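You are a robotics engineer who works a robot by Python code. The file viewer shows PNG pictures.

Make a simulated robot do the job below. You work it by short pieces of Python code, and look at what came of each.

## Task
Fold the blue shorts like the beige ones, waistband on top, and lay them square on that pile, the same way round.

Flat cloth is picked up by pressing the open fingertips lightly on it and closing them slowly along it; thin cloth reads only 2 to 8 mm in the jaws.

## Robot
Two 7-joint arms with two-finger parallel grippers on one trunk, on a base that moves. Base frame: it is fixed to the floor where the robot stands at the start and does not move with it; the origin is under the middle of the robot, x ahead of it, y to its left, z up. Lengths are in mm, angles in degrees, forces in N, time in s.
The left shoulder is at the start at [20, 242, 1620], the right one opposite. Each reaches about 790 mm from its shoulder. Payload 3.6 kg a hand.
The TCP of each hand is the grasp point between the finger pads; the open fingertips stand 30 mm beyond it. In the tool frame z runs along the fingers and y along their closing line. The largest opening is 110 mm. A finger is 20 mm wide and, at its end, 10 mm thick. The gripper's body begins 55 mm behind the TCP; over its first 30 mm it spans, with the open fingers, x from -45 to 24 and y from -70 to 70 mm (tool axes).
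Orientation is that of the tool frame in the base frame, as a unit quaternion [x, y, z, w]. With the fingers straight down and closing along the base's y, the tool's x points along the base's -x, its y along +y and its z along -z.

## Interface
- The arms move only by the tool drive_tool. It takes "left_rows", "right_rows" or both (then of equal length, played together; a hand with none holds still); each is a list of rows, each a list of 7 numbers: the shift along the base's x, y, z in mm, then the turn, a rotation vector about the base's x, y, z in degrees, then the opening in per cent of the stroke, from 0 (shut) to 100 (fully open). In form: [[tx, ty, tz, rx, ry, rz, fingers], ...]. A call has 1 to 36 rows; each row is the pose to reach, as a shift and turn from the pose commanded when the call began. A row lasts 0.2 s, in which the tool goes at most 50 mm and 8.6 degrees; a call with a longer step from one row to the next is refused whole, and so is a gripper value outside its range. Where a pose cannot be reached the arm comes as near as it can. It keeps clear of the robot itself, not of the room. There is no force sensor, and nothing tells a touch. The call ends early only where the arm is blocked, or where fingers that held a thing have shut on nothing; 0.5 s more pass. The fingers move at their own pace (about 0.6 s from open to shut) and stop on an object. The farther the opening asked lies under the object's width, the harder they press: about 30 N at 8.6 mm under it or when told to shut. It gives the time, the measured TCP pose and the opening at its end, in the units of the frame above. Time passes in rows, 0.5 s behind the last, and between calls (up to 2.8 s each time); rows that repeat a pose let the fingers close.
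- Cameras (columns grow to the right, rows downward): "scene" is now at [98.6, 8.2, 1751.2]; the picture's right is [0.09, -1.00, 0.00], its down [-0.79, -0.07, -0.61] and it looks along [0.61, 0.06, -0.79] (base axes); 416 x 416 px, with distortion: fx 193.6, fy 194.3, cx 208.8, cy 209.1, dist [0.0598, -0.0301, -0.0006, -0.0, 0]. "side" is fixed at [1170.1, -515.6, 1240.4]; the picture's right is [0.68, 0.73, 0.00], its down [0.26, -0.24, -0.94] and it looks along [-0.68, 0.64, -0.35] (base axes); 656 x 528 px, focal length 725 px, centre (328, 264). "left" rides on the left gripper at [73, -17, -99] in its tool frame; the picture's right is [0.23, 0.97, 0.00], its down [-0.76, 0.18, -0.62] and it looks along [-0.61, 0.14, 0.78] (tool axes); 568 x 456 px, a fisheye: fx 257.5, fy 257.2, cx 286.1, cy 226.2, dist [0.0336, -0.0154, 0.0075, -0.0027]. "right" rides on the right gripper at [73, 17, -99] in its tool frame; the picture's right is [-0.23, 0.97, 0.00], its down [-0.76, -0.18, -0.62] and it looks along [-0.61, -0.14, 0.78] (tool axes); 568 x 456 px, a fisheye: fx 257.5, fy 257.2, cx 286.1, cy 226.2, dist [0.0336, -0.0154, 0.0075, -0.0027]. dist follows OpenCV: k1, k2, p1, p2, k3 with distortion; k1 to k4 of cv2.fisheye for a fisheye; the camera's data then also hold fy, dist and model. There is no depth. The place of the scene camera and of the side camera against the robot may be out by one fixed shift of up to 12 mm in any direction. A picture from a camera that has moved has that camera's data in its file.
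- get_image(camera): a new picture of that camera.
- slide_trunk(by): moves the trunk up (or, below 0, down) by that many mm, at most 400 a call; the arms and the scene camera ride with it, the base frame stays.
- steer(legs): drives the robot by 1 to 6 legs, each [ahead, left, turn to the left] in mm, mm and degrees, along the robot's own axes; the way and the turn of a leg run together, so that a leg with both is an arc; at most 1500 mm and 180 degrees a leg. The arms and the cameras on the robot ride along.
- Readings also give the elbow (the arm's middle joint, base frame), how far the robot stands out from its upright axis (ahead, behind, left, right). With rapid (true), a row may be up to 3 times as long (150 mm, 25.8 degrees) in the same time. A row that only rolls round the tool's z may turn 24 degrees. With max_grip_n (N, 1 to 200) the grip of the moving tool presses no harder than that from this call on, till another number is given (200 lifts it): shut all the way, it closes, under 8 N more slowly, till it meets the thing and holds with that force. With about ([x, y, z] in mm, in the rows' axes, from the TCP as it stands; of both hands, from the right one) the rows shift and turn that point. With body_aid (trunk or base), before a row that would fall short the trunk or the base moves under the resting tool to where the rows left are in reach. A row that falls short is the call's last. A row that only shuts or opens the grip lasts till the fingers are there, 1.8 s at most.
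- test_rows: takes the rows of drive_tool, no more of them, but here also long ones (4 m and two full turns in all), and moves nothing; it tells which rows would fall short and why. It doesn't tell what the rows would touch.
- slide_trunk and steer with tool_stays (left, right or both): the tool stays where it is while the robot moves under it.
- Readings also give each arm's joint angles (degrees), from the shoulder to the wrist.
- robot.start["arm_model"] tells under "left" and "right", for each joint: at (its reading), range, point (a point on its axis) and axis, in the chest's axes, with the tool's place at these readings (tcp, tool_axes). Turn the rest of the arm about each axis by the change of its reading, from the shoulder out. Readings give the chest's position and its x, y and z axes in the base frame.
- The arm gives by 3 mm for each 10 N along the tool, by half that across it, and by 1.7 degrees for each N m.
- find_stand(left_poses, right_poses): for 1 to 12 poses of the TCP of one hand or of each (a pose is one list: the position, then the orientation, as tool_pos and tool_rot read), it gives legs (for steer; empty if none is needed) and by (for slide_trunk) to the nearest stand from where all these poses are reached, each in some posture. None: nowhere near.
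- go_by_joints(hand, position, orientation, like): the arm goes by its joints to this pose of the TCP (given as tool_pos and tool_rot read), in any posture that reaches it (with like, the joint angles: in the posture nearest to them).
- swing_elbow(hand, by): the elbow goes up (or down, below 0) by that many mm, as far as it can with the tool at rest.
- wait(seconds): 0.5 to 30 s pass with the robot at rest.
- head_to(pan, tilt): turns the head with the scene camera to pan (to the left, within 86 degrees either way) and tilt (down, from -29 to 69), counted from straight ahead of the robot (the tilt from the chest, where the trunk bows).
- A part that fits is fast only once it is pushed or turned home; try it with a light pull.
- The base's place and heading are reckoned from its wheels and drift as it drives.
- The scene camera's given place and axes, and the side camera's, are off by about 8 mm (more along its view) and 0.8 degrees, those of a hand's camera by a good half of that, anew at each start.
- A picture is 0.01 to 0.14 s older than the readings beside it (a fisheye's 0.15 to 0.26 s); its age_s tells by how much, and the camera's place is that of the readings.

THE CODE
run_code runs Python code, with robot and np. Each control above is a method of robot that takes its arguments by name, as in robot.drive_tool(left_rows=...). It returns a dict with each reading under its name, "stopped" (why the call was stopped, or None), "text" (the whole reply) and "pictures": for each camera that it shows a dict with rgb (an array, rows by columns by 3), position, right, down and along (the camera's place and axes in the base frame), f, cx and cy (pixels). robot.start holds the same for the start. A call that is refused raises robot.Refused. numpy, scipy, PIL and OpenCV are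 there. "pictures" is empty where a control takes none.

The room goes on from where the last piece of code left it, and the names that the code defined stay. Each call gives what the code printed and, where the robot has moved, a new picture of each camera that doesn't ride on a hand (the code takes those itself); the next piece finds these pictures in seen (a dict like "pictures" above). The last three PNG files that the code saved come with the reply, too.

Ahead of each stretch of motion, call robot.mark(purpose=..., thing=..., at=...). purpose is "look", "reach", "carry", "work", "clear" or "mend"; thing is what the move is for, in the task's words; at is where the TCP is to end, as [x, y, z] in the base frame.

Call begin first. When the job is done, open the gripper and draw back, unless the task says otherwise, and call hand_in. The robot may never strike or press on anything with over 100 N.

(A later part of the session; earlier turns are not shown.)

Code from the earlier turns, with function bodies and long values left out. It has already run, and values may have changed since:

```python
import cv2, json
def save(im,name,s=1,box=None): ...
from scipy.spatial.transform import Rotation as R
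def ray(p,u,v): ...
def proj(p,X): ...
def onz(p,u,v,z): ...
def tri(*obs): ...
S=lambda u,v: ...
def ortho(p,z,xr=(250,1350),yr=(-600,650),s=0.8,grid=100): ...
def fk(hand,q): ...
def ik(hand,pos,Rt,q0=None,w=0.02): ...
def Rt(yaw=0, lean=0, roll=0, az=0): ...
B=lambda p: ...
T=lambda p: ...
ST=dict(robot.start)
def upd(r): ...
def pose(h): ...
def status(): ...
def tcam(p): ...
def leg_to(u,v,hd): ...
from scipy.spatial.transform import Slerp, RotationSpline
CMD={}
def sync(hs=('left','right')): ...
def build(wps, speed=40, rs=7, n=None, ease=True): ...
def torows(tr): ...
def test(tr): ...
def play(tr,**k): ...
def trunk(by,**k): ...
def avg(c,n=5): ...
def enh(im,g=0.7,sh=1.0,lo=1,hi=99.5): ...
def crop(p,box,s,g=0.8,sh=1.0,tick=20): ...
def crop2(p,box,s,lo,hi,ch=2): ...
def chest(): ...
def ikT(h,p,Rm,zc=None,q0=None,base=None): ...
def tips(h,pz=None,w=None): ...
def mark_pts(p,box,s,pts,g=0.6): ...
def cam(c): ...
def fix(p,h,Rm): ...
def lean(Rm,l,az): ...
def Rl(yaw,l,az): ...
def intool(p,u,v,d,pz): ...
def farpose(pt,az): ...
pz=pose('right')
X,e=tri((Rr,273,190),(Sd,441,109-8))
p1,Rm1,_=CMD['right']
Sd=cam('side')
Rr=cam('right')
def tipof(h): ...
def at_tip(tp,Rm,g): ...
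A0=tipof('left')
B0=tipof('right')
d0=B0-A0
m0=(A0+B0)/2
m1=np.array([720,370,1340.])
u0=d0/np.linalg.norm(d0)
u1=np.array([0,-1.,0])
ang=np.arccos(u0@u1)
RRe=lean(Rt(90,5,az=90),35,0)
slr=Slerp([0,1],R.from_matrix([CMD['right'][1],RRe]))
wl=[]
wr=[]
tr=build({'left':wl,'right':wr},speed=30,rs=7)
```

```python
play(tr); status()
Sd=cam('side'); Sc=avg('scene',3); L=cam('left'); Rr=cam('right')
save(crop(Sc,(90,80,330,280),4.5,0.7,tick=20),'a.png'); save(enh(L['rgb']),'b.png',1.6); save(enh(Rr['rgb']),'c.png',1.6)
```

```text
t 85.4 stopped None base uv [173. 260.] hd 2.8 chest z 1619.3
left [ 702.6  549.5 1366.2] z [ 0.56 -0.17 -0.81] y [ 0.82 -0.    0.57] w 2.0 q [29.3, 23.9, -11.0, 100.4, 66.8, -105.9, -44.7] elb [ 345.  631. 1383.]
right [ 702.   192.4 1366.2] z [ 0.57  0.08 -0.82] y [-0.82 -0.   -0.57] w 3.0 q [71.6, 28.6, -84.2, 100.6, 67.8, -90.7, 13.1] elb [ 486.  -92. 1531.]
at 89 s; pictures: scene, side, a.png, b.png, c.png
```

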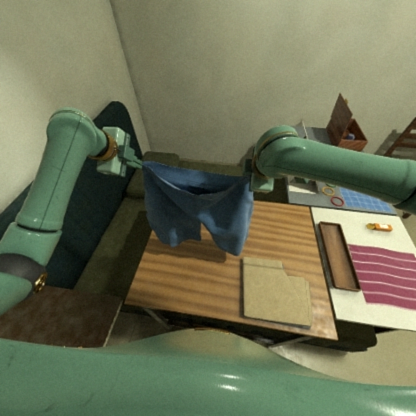

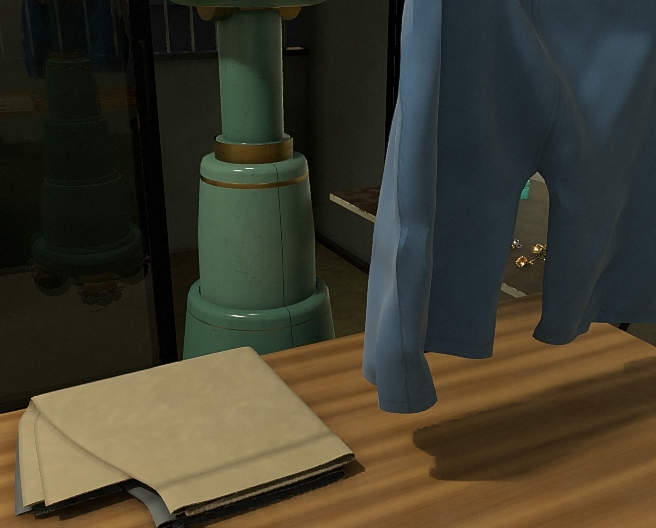

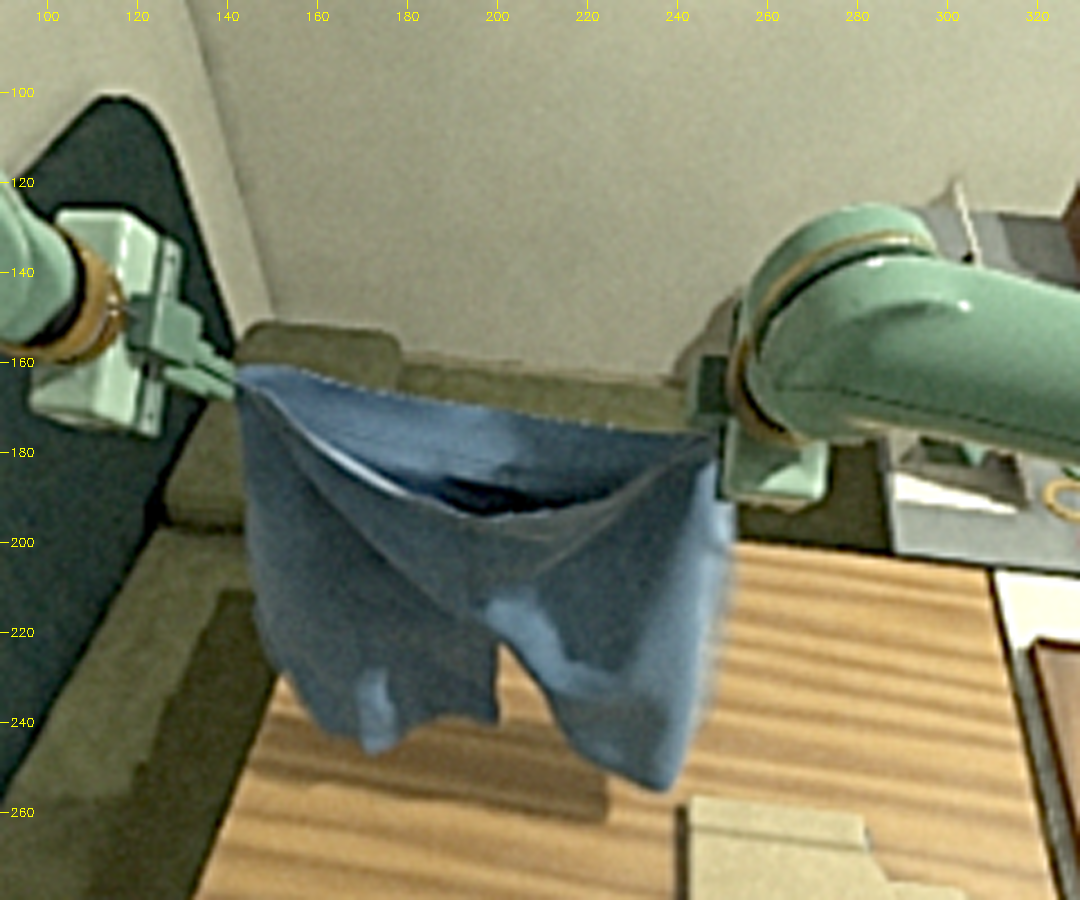

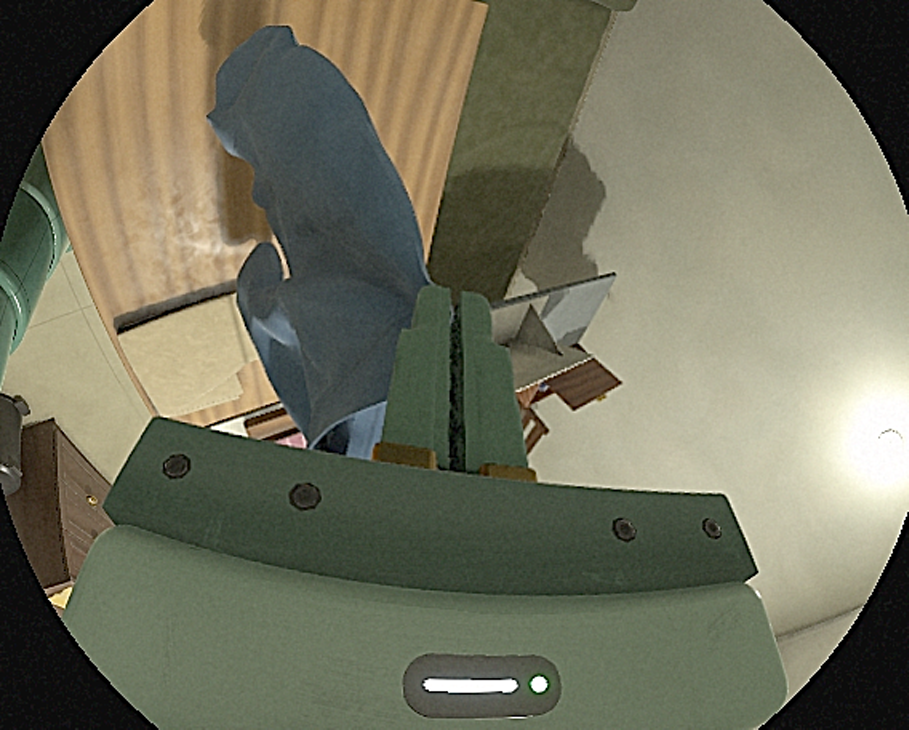

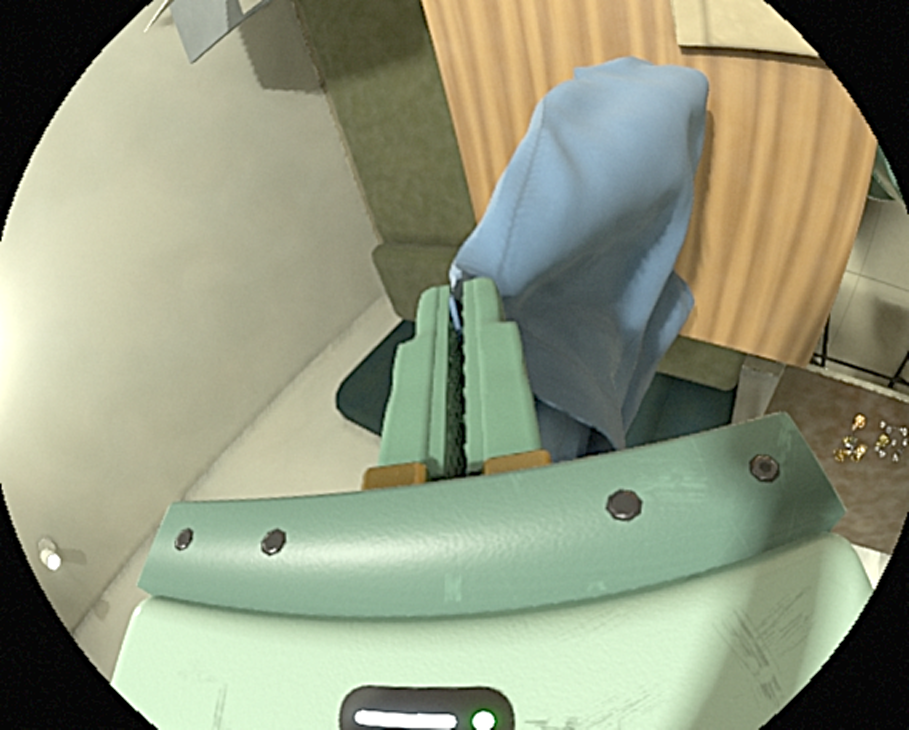

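```python
def RL(l): return lean(Rt(-90,10,az=-90),l,0)
def RR_(l): return lean(Rt(90,5,az=90),l,0)
VA,VB=566,217
robot.mark(purpose='work',thing='blue shorts: lay flat on the table',at=B([480,VB,820]).tolist())
tr=build({'left':[at_tip([850,VA,1330],RL(65),0)],'right':[at_tip([850,VB,1330],RR_(65),0)]},speed=22,rs=5)
r=test(tr)
if 'every row' in r['text']:
    play(tr); trunk(-320,tool_stays='both'); status(); print(chest()[0])
    path=[(930,1320,72),(995,1300,77)]
    tr1=build({'left':[at_tip([u,VA,z_],RL(l),0) for u,z_,l in path],'right':[at_tip([u,VB,z_],RR_(l),0) for u,z_,l in path]},speed=25,rs=5)
    test(tr1)
```

```text
every row is in reach
t 97.7 stopped None base uv [173. 260.] hd 2.8 chest z 1300.9
left [ 823.1  570.6 1345.2] z [ 0.89 -0.18 -0.42] y [ 0.43 -0.    0.9 ] w 2.0 q [67.4, 20.8, -8.6, 87.7, 63.4, -99.2, -55.0] elb [ 478.  622. 1196.]
right [ 821.6  215.2 1344.7] z [ 0.9   0.09 -0.42] y [-0.42 -0.   -0.91] w 3.0 q [97.6, 20.4, -72.2, 87.9, 63.0, -92.9, 1.7] elb [ 535.  -48. 1329.]
[ 199.74165621  260.58885389 1300.9       ]
every row is in reach
at 98 s; pictures: scene, side
```

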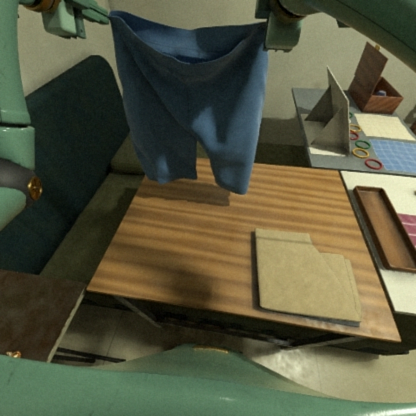

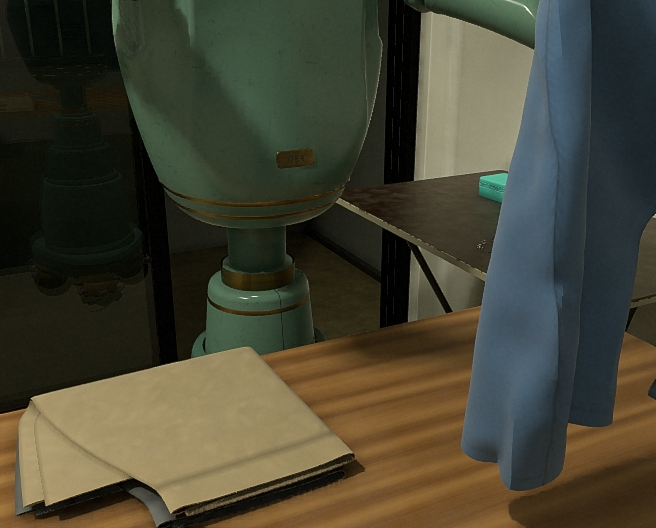

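```python
path=[(930,1320,72),(992,1295,77),(1000,1270,77),(972,1235,73),(880,1150,62),(700,985,42),(560,858,22),(485,798,12)]
tr1=build({'left':[at_tip([u,VA,z_],RL(l),0) for u,z_,l in path],'right':[at_tip([u,VB,z_],RR_(l),0) for u,z_,l in path]},speed=30,rs=5)
print(len(tr1['left']))
r=test(tr1)
if 'every row' in r['text']:
    play(tr1); status()
    Sc=avg('scene',3); L=cam('left'); Rr=cam('right')
    save(ortho(Sc,785,(400,1150),(-100,800),1.2),'a.png')
```

```text
30
every row is in reach
t 105.8 stopped None base uv [173. 260.] hd 2.8 chest z 1298.7
left [478.2 571.  827.2] z [ 0.21 -0.17 -0.96] y [0.98 0.   0.21] w 2.0 q [-12.3, 31.2, -6.1, 112.8, 61.8, -91.6, -50.4] elb [ 155.  659. 1032.]
right [478.6 214.1 826.8] z [ 0.21  0.09 -0.97] y [-0.98 -0.01 -0.21] w 3.0 q [43.0, 26.7, -92.3, 109.2, 54.2, -92.9, 28.4] elb [ 418.  -87. 1071.]
at 106 s; pictures: scene, side, a.png
```

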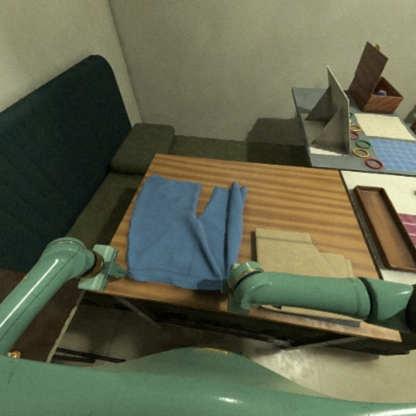

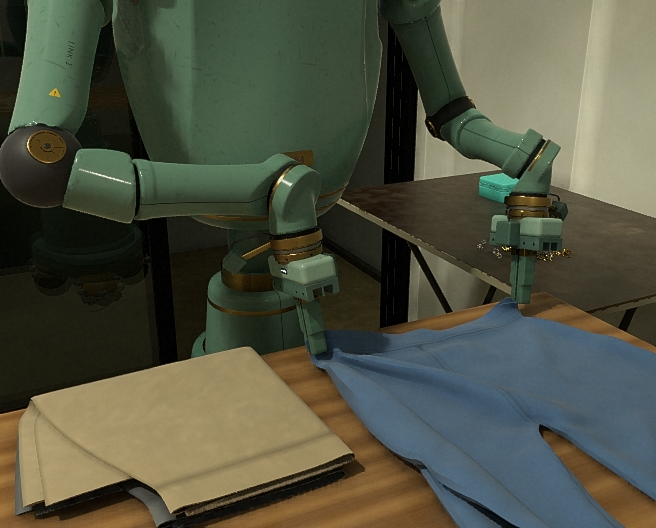

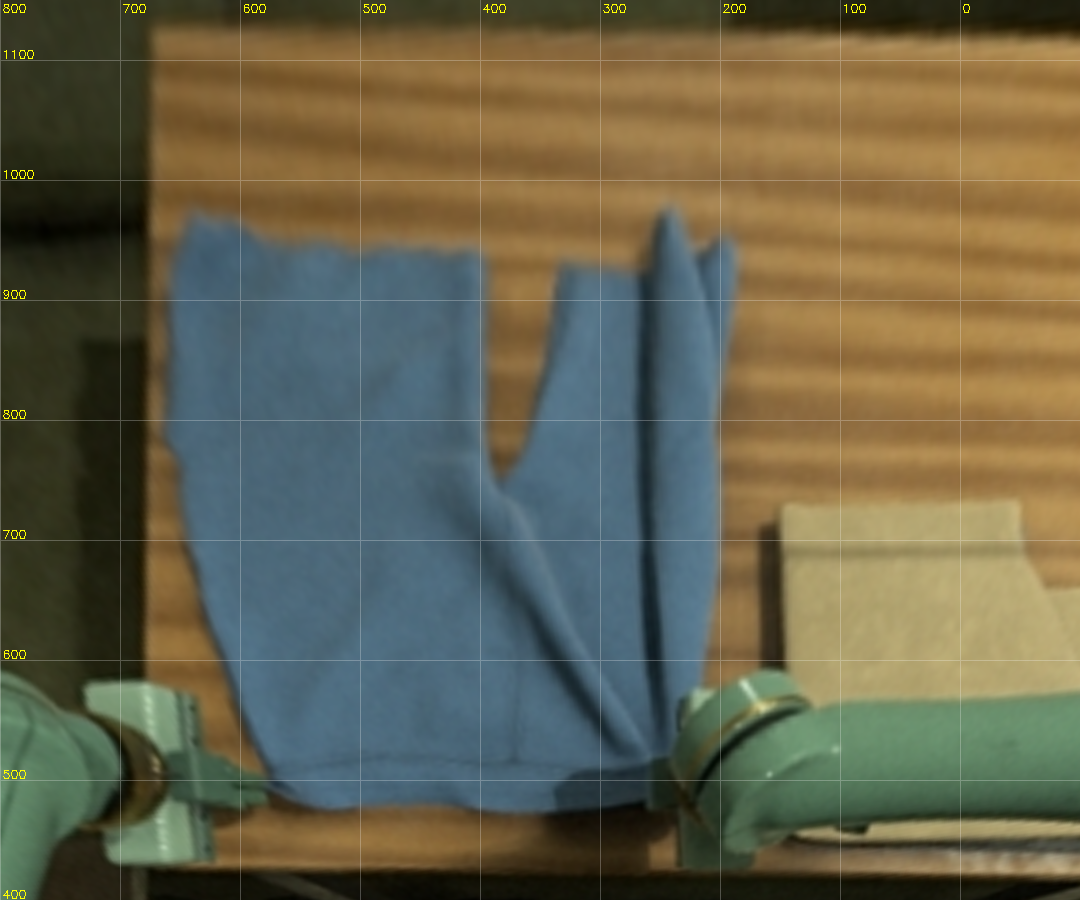

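```python
tr=build({'left':[at_tip([462,VA+38,795],RL(12),0)],'right':[at_tip([462,VB+38,793],RR_(12),0)]},speed=20)
play(tr)
robot.mark(purpose='clear',thing='waistband of the blue shorts',at=B([455,VB+35,890]).tolist())
pr=CMD['right']
tr={'right':[(pr[0],pr[1],30)]}; play(tr)
robot.mark(purpose='reach',thing='right leg hem of the blue shorts',at=B([840,215,915]).tolist())
tr=build({'right':[at_tip([462,VB+35,865],RR_(14),35),at_tip([620,235,910],Rt(45,28,az=10),50),at_tip([850,215,900],Rt(8,35,az=10),60)]},speed=42,rs=7.5)
r=test(tr)
if 'every row' in r['text']:
    play(tr); status()
    Sc=avg('scene',3); Rr=avg('right',3); Sd=cam('side')
    save(ortho(Sc,785,(400,1150),(-100,800),1.2),'a.png'); save(crop(Rr,(100,0,480,300),3,0.8),'b.png')
```

```text
every row is in reach
t 111.4 stopped None base uv [173. 260.] hd 2.8 chest z 1299.9
left [455.5 609.1 823.8] z [ 0.21 -0.17 -0.96] y [0.98 0.01 0.21] w 2.0 q [-18.3, 34.5, -0.3, 112.2, 64.7, -86.4, -57.0] elb [ 131.  676. 1050.]
right [833.1 210.4 924.6] z [ 0.57  0.1  -0.82] y [-0.15  0.99  0.02] w 65.0 q [58.9, 6.2, -62.3, 50.5, 45.8, -63.6, 57.2] elb [ 495.   24. 1131.]
at 111 s; pictures: scene, side, a.png, b.png
```

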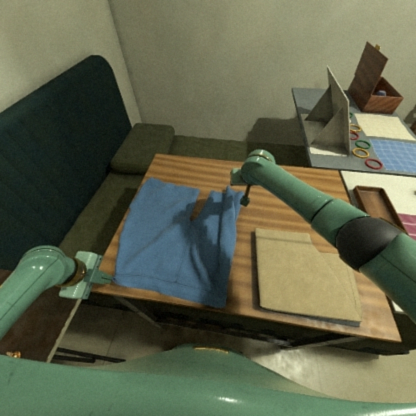

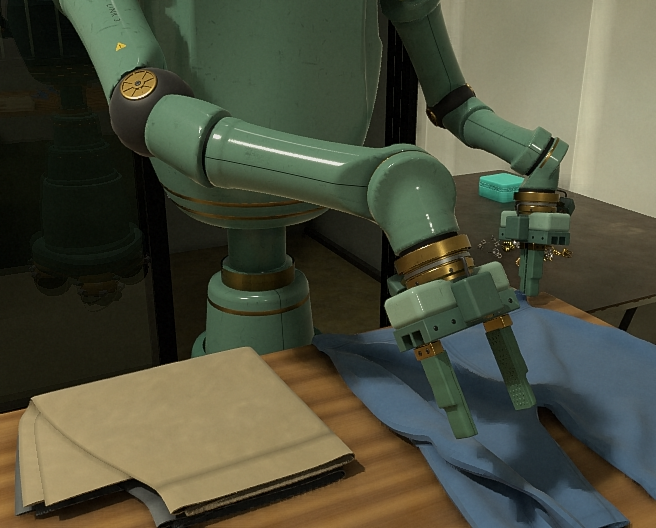

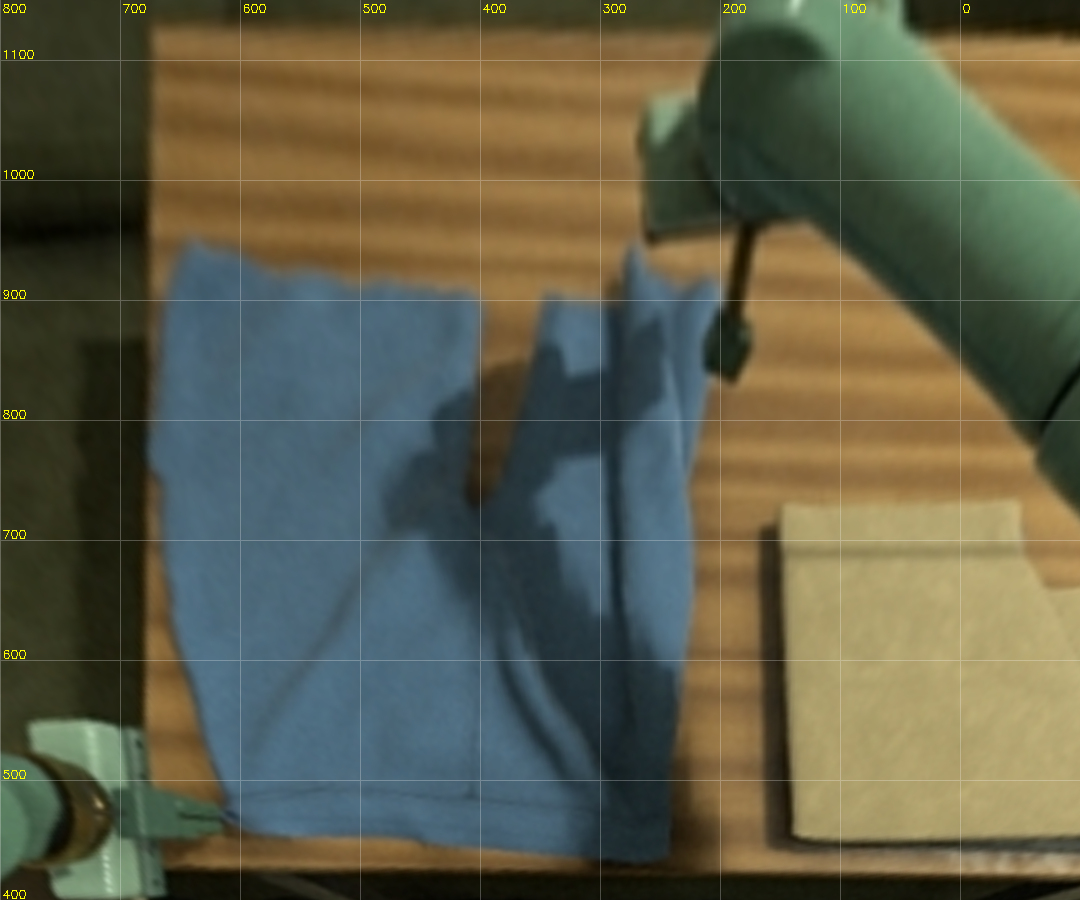

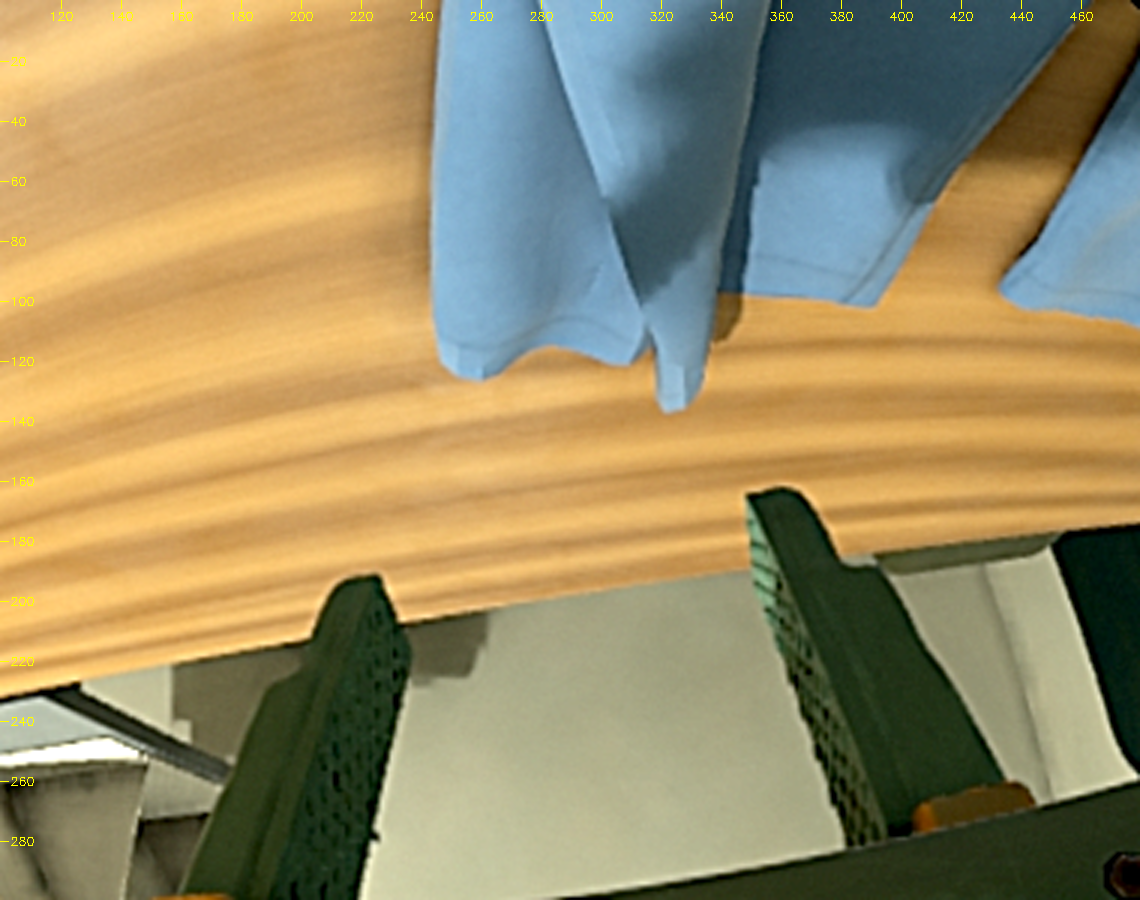

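```python
Rr=avg('right',10); Sd=avg('side',6); P6={'right':Rr,'side':Sd,'scene':Sc}
def hp(p,box,s,k=8,sig=3):
    a=p['rgb'][box[1]:box[3],box[0]:box[2]].astype(np.float32).mean(-1)
    b=cv2.GaussianBlur(a,(0,0),sig)
    o=np.clip(128+k*(a-b)*100/np.maximum(b,20)+0.5*(b-b.mean()),0,255).astype(np.uint8)
    o=np.dstack([cv2.resize(o,None,fx=s,fy=s,interpolation=cv2.INTER_CUBIC)]*3).copy()
    for x in range((box[0]//20+1)*20,box[2],20): cv2.putText(o,str(x),(int((x-box[0]+.5)*s)-12,12),0,.4,(255,0,0),1)
    for y in range((box[1]//20+1)*20,box[3],20): cv2.putText(o,str(y),(2,int((y-box[1]+.5)*s)+4),0,.4,(255,0,0),1)
    return o
save(hp(Rr,(230,0,430,150),5.5,12),'a.png'); save(hp(Sd,(300,300,656,528),3.2,10),'b.png'); save(crop(Sd,(300,300,656,528),3.2,0.8),'c.png')
```

```text
at 111 s; pictures: a.png, b.png, c.png
```

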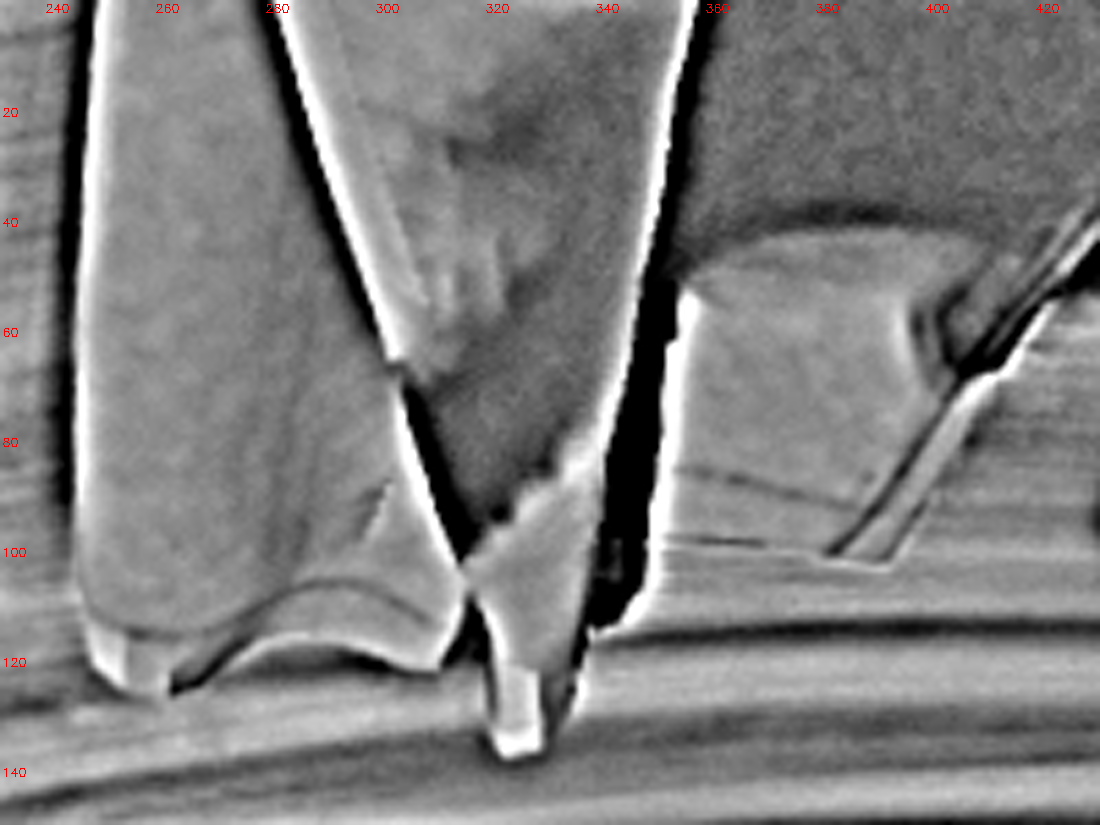

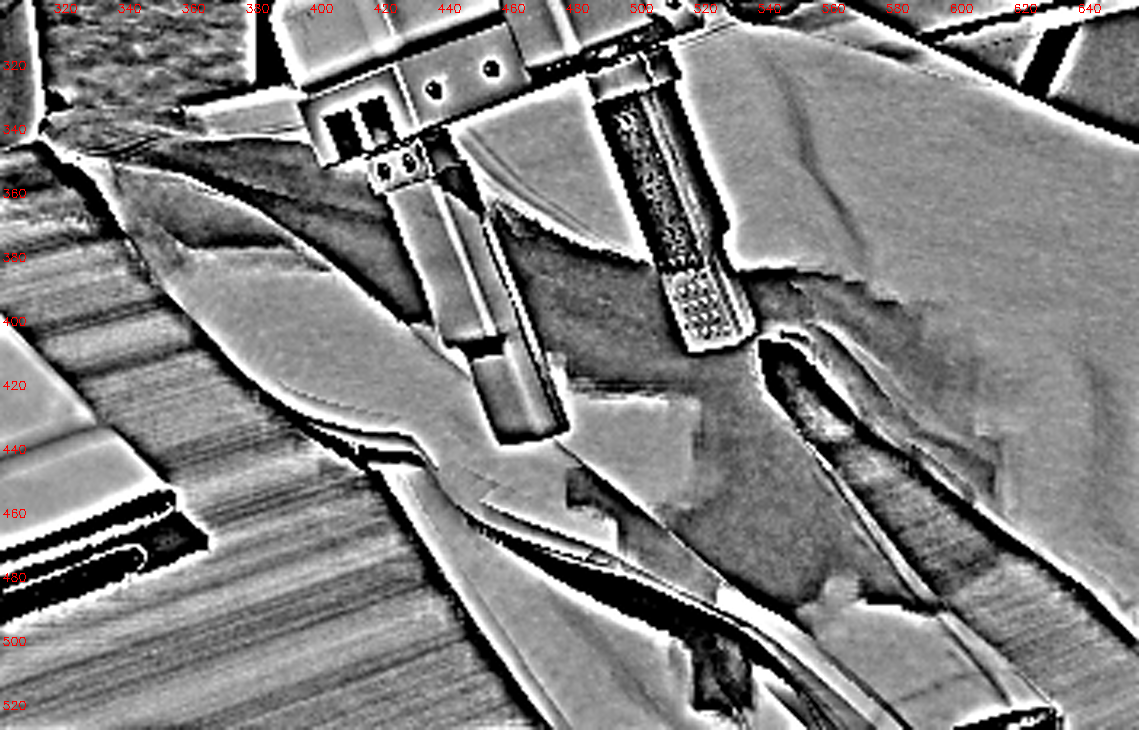

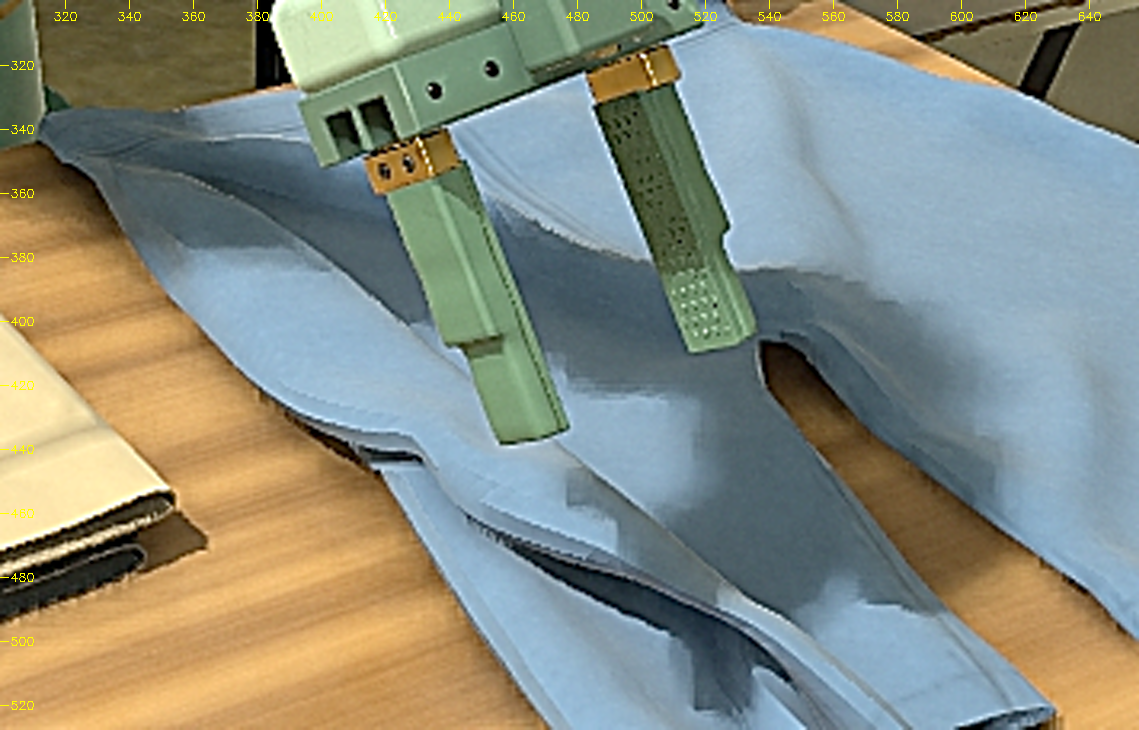

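```python
Sc=avg('scene',8)
save(crop(Sc,(190,170,260,230),14,0.8,tick=10),'a.png')
save(ortho(Rr,785,(750,1000),(130,430),3.5,50),'b.png')
q=proj(Sc,np.array([945,271,785.])); print(q)
print(tri((Rr,325,136),(Sc,*q)))
for zz in(800,815,830): print(onz(Rr,325,136,zz),onz(Rr,326,110,zz),onz(Rr,326,80,zz))
print('inner hem corner',onz(Rr,391,102,782), onz(Rr,258,125,795))
print(tri((Rr,391,102),(Sd,629,521-7)))
```

```text
[228.12691015 185.1392465 ]
(array([940.2, 268.1, 795.2]), [4.8, 4.8])
[939.96872854 264.48062397 800.        ] [898.62153592 261.67859604 800.        ] [861.12819217 258.41464653 800.        ]
[919.22157335 259.15773243 815.        ] [881.73815192 256.61754561 815.        ] [847.74844874 253.65860239 815.        ]
[898.47441816 253.83484088 830.        ] [864.85476792 251.55649517 830.        ] [834.36870531 248.90255825 830.        ]
inner hem corner [912.33553445 339.29350149 782.        ] [913.31410895 197.32963518 795.        ]
(array([903.4, 333.1, 790.1]), [0.1, 0.1])
at 111 s; pictures: a.png, b.png
```

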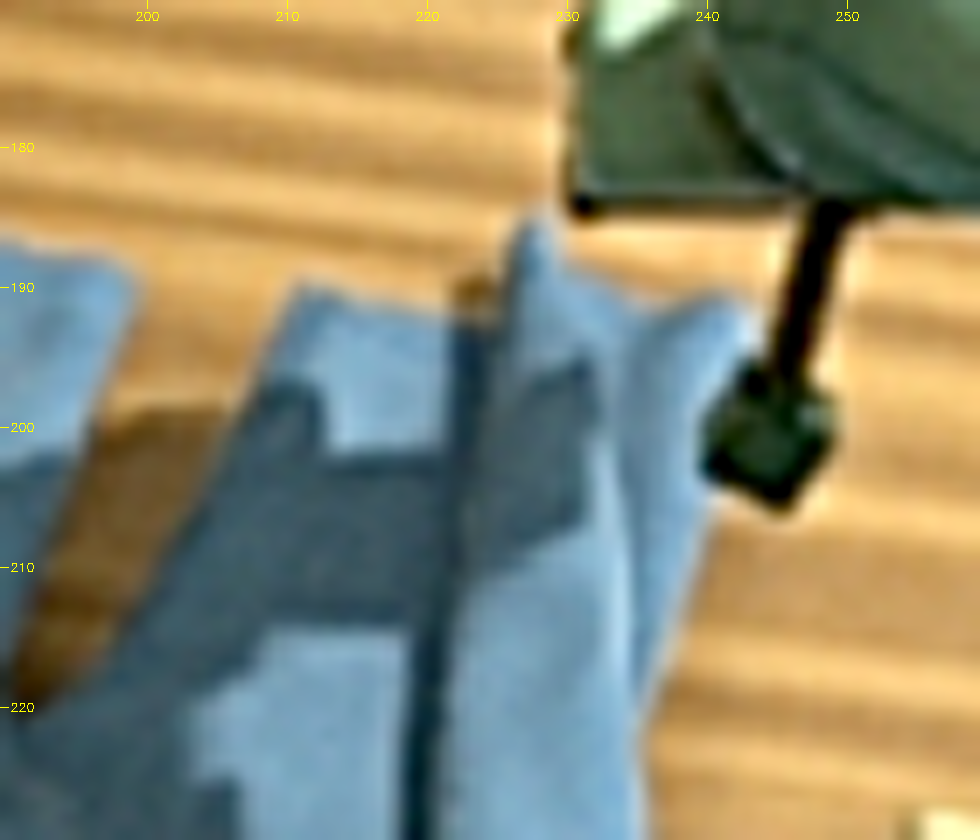

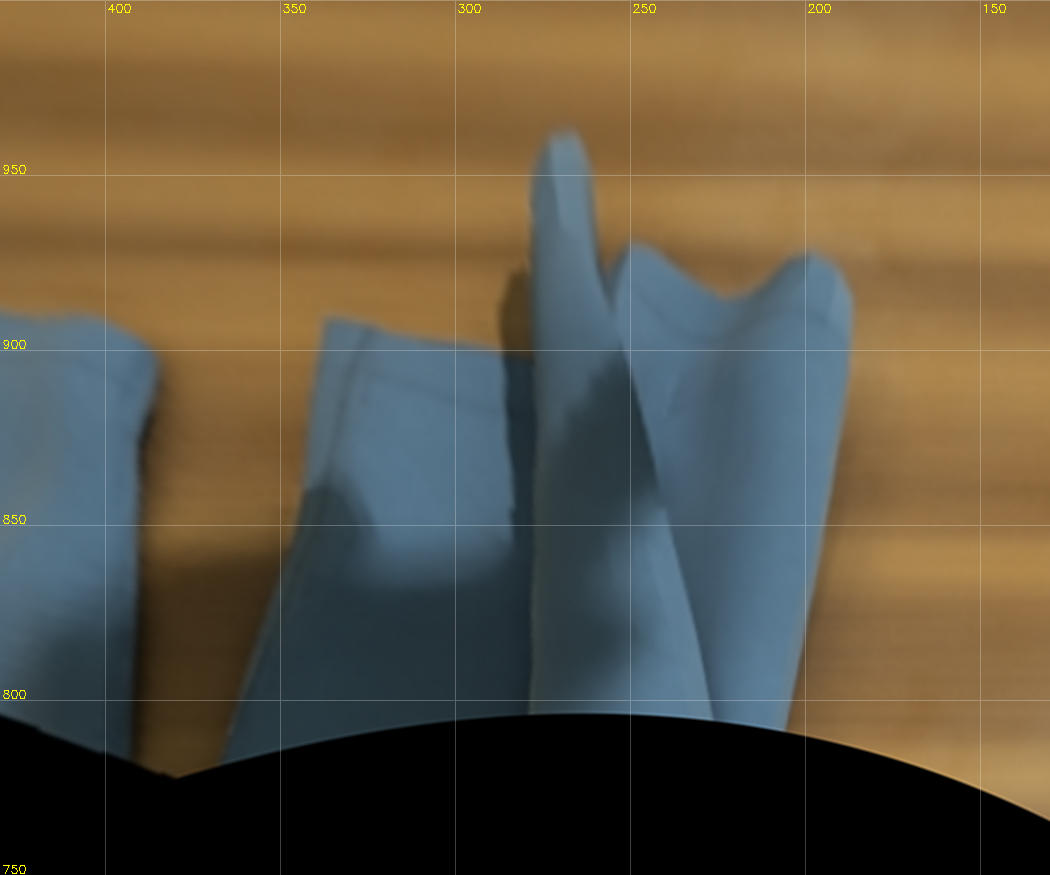

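```python
print('box',onz(Sd,503,200-7,765),onz(Sd,503,178-7,800),'beads',onz(Sd,500,247-7,765))
print('dark corner',onz(Sd,331,196-7,760), onz(Sd,331,196-7,780))
def chest_at(zc):
    a=np.radians(np.interp(zc,[1000,1209.5,1300,1394],[15.8,7.39,3.76,0])); du=np.interp(zc,[1000,1209.5,1300,1394],[102,49.5,26.8,3])
    return du,a
def ikB(h,p,Rm,zc,base=(173,260,2.7),q0=None):
    du,a=chest_at(zc); Rz=R.from_euler('z',base[2],degrees=True).as_matrix()
    c=np.array([base[0],base[1],zc])+Rz@[du,0,0]; Rc=Rz@R.from_euler('y',a).as_matrix()
    q,e,er,el=ik(h,Rc.T@(np.array(p,float)-c),Rc.T@Rm,ST[h+'_joint angles'] if q0 is None else q0)
    return q.round().tolist(),round(float(e),1),round(float(er),1),(Rc@el+c).round().tolist()
Rh=Rt(12,40,az=18)
for zc in(1220,1180,1150,1120):
    print(zc,ikB('right',np.array([903,258,798.])-30*Rh[:,2],Rh,zc),ikB('left',*CMD['left'][:2],zc))
```

```text
box [-130.69376237 1029.24406021  765.        ] [-205.45987298 1086.22070168  800.        ] beads [162.41243131 783.55735355 765.        ]
dark corner [-376.47438296  665.7314519   760.        ] [-307.97373483  631.45400869  780.        ]
1220 ([68.0, -11.0, -61.0, 11.0, 49.0, -34.0, 29.0], 3.5, 0.5, [518.0, 120.0, 1087.0]) ([-21.0, 44.0, 6.0, 128.0, 76.0, -96.0, -43.0], 0.0, 0.0, [138.0, 718.0, 1007.0])
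1180 ([67.0, 0.0, -62.0, 41.0, 45.0, -53.0, 48.0], 0.0, 0.0, [532.0, 58.0, 1025.0]) ([-24.0, 50.0, 11.0, 135.0, 82.0, -98.0, -37.0], 0.0, 0.0, [145.0, 742.0, 994.0])
1150 ([68.0, 4.0, -60.0, 52.0, 46.0, -62.0, 53.0], 0.0, 0.0, [540.0, 38.0, 993.0]) ([-26.0, 54.0, 17.0, 140.0, 87.0, -99.0, -33.0], 0.0, 0.0, [152.0, 757.0, 986.0])
1120 ([69.0, 6.0, -58.0, 60.0, 48.0, -69.0, 57.0], 0.0, 0.0, [549.0, 25.0, 964.0]) ([-27.0, 58.0, 23.0, 141.0, 97.0, -100.0, -31.0], 8.2, 2.7, [166.0, 773.0, 978.0])
at 111 s; pictures: none, as the robot has not moved
```

```python
cl=CMD['left']
trunk(-115,tool_stays='both'); 
robot.mark(purpose='reach',thing='right leg hem of the blue shorts',at=B([885,252,821]).tolist())
tr=build({'right':[at_tip([893,254,845],Rh,28),at_tip([903,258,799],Rh,26)]},speed=25)
r=test(tr)
if 'every row' in r['text']:
    play(tr); status()
    Rr=avg('right',3)
    save(crop(Rr,(170,60,400,280),4.5,0.8),'a.png')
```

```text
every row is in reach
t 116.6 stopped None base uv [173. 260.] hd 2.8 chest z 1184.3
left [455.2 609.6 824. ] z [ 0.21 -0.17 -0.96] y [0.98 0.   0.21] w 2.0 q [-23.7, 46.3, 12.2, 135.1, 81.0, -99.6, -38.2] elb [139. 730. 988.]
right [884.2 251.8 821.3] z [ 0.61  0.2  -0.77] y [-0.23  0.97  0.07] w 29.4 q [66.2, -0.1, -60.5, 40.4, 44.1, -52.5, 47.8] elb [ 530.   60. 1027.]
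at 117 s; pictures: scene, side, a.png
```

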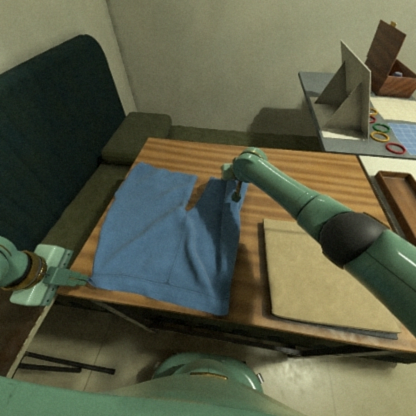

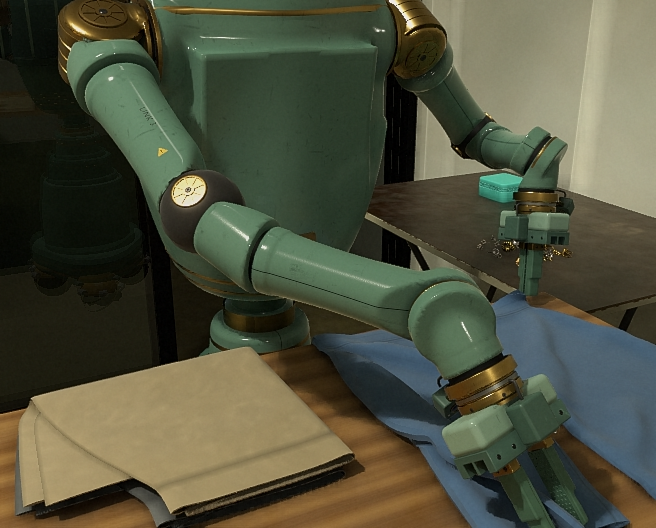

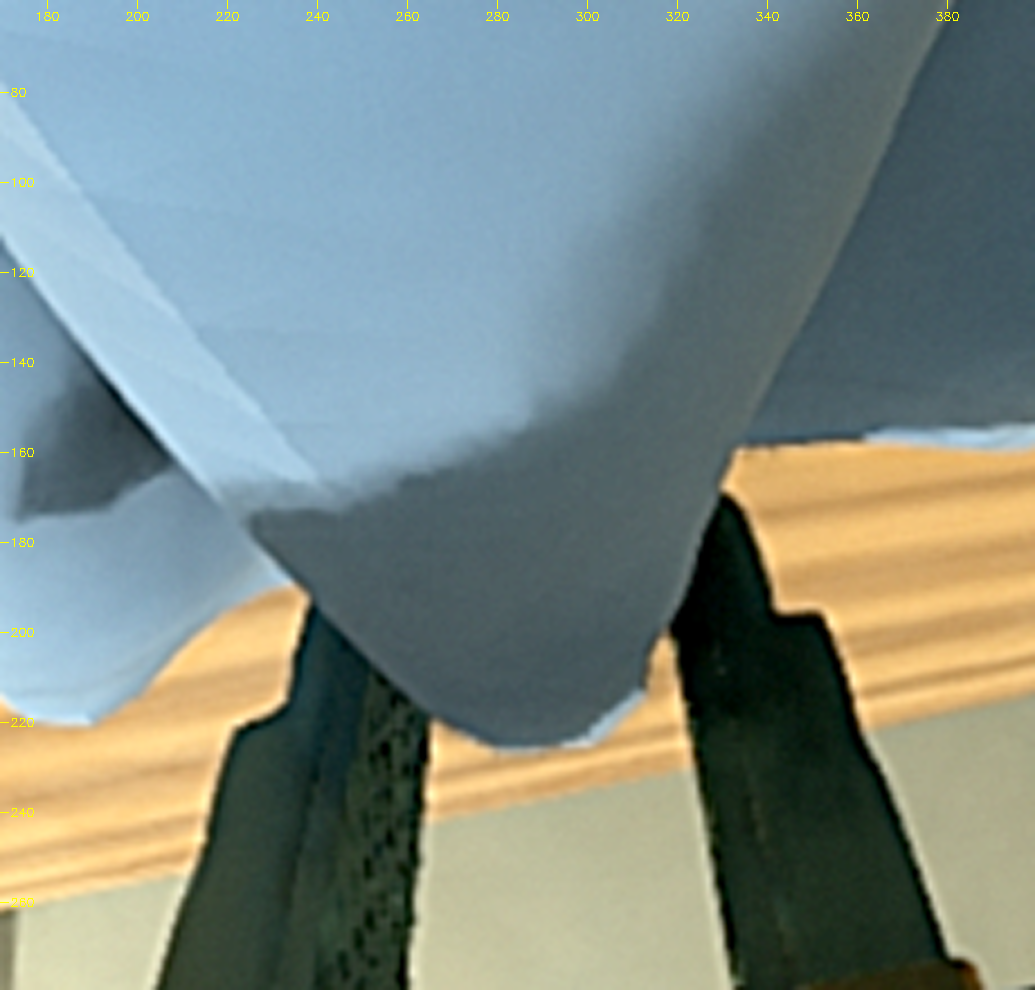

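```python
p=at_tip([902,258,796],Rh,0)
play({'right':[(p[0],Rh,14),(p[0],Rh,0),(p[0],Rh,0)]}); print(ST['right_grip_width'])
if ST['right_grip_width']>1:
    robot.mark(purpose='work',thing='blue shorts: pull the right leg flat',at=B([893,112,820]).tolist())
    Rh2=Rt(5,40,az=8)
    tr=build({'right':[at_tip([903,235,835],Rh,0),at_tip([908,165,842],Rt(9,40,az=14),0),at_tip([910,112,806],Rh2,0)]},speed=24)
    r=test(tr)
    if 'every row' in r['text']:
        play(tr); status()
        Sc=avg('scene',4); Rr=avg('right',3); Sd=cam('side')
        save(ortho(Sc,785,(400,1150),(-100,800),1.2),'a.png'); save(crop(Rr,(60,0,568,300),2.2,0.8),'b.png')
```

```text
3.3
every row is in reach
t 120.4 stopped None base uv [173. 260.] hd 2.8 chest z 1184.3
left [455.3 609.4 824. ] z [ 0.21 -0.17 -0.96] y [0.98 0.01 0.21] w 2.0 q [-23.6, 46.2, 12.2, 135.1, 81.0, -99.5, -38.3] elb [139. 730. 988.]
right [889.6 109.8 828.6] z [ 0.64  0.09 -0.76] y [-0.1   0.99  0.04] w 3.3 q [61.4, 18.7, -56.5, 58.1, 46.0, -58.9, 51.7] elb [ 515.  -44. 1011.]
at 120 s; pictures: scene, side, a.png, b.png
```

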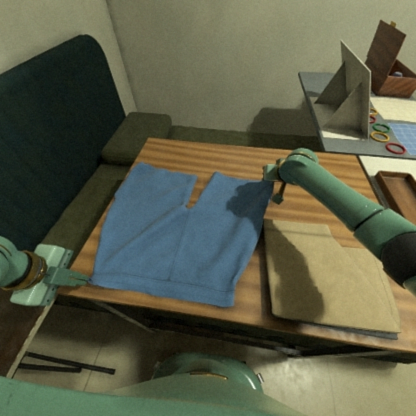

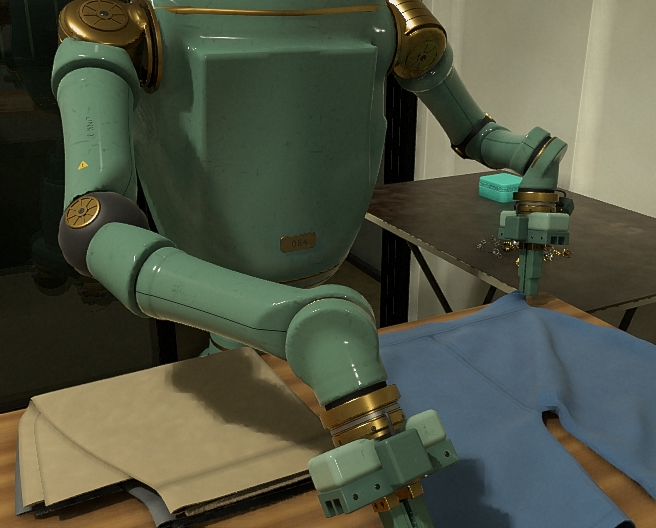

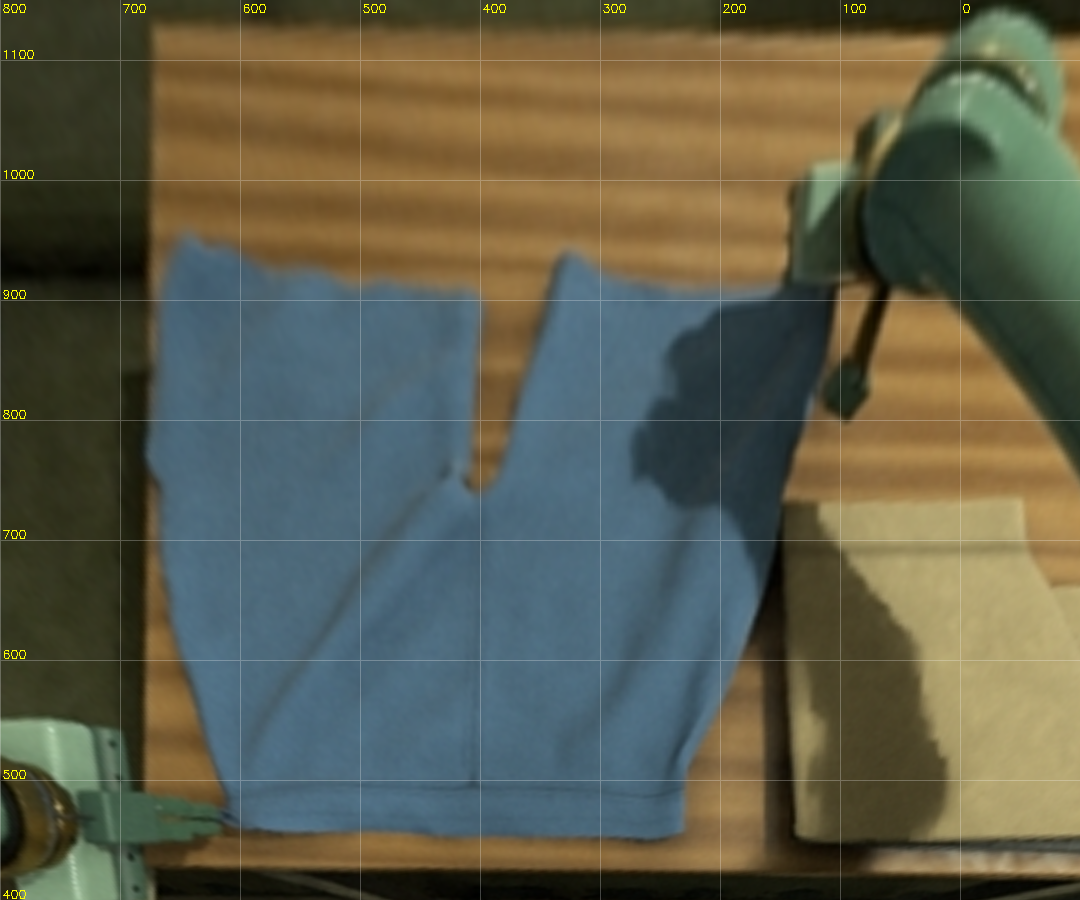

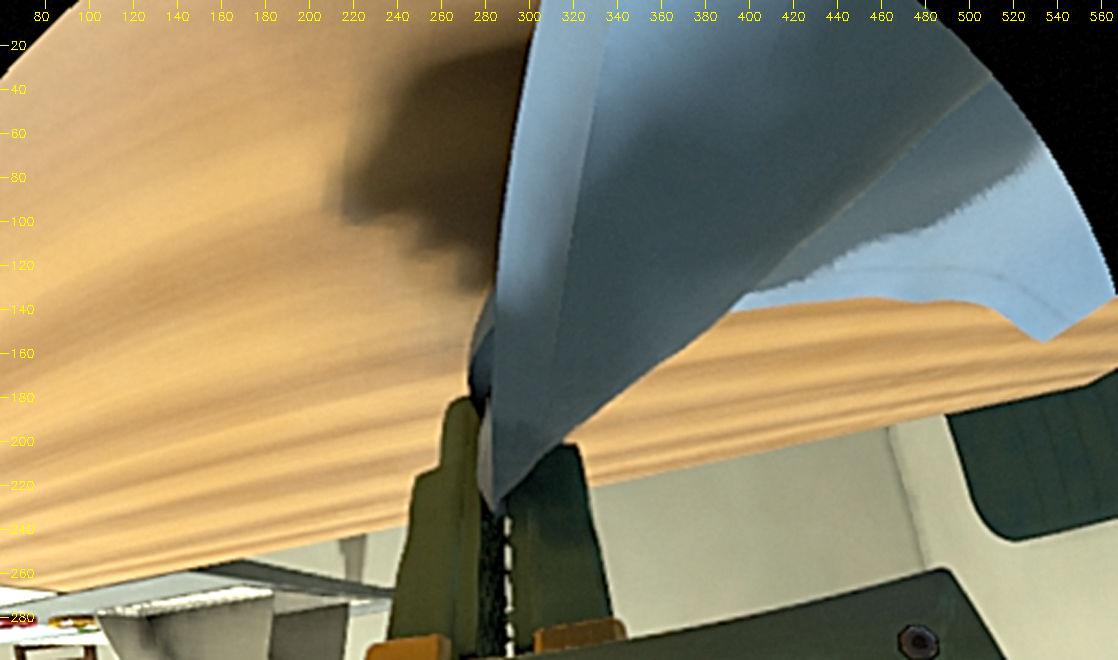

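```python
robot.mark(purpose='clear',thing='right leg hem of the blue shorts',at=B([850,95,890]).tolist())
p=at_tip([910,108,794],Rh2,0)
tr={'right':[(p[0],Rh2,0),(p[0],Rh2,30),(p[0]+[0,-6,4],Rh2,40)]}
play(tr)
tr=build({'right':[at_tip([895,98,850],Rh2,42),at_tip([740,40,920],Rt(45,30,az=40),50),at_tip([560,40,900],Rt(90,25,az=80),55)]},speed=42,rs=7.5)
r=test(tr)
if 'every row' in r['text']:
    play(tr); status()
    Sc=avg('scene',4); Rr=avg('right',3); Sd=cam('side'); P7={'scene':Sc,'side':Sd,'right':Rr}
    save(ortho(Sc,783,(400,1050),(0,750),1.5,50),'a.png'); save(crop(Sd,(280,270,656,528),3,0.8),'b.png'); save(ortho(Rr,783,(400,800),(100,650),2,50),'c.png')
```

```text
every row is in reach
t 125.0 stopped None base uv [173. 260.] hd 2.8 chest z 1184.6
left [455.  609.7 824. ] z [ 0.21 -0.17 -0.96] y [0.98 0.   0.21] w 2.0 q [-23.7, 46.2, 12.1, 135.1, 81.0, -99.6, -38.2] elb [139. 730. 988.]
right [557.1  27.2 927.1] z [ 0.07  0.42 -0.91] y [-1.    0.03 -0.07] w 58.4 q [47.3, 74.8, -51.3, 130.9, 107.2, -78.7, -15.3] elb [ 352. -270. 1112.]
at 125 s; pictures: scene, side, a.png, b.png, c.png
```

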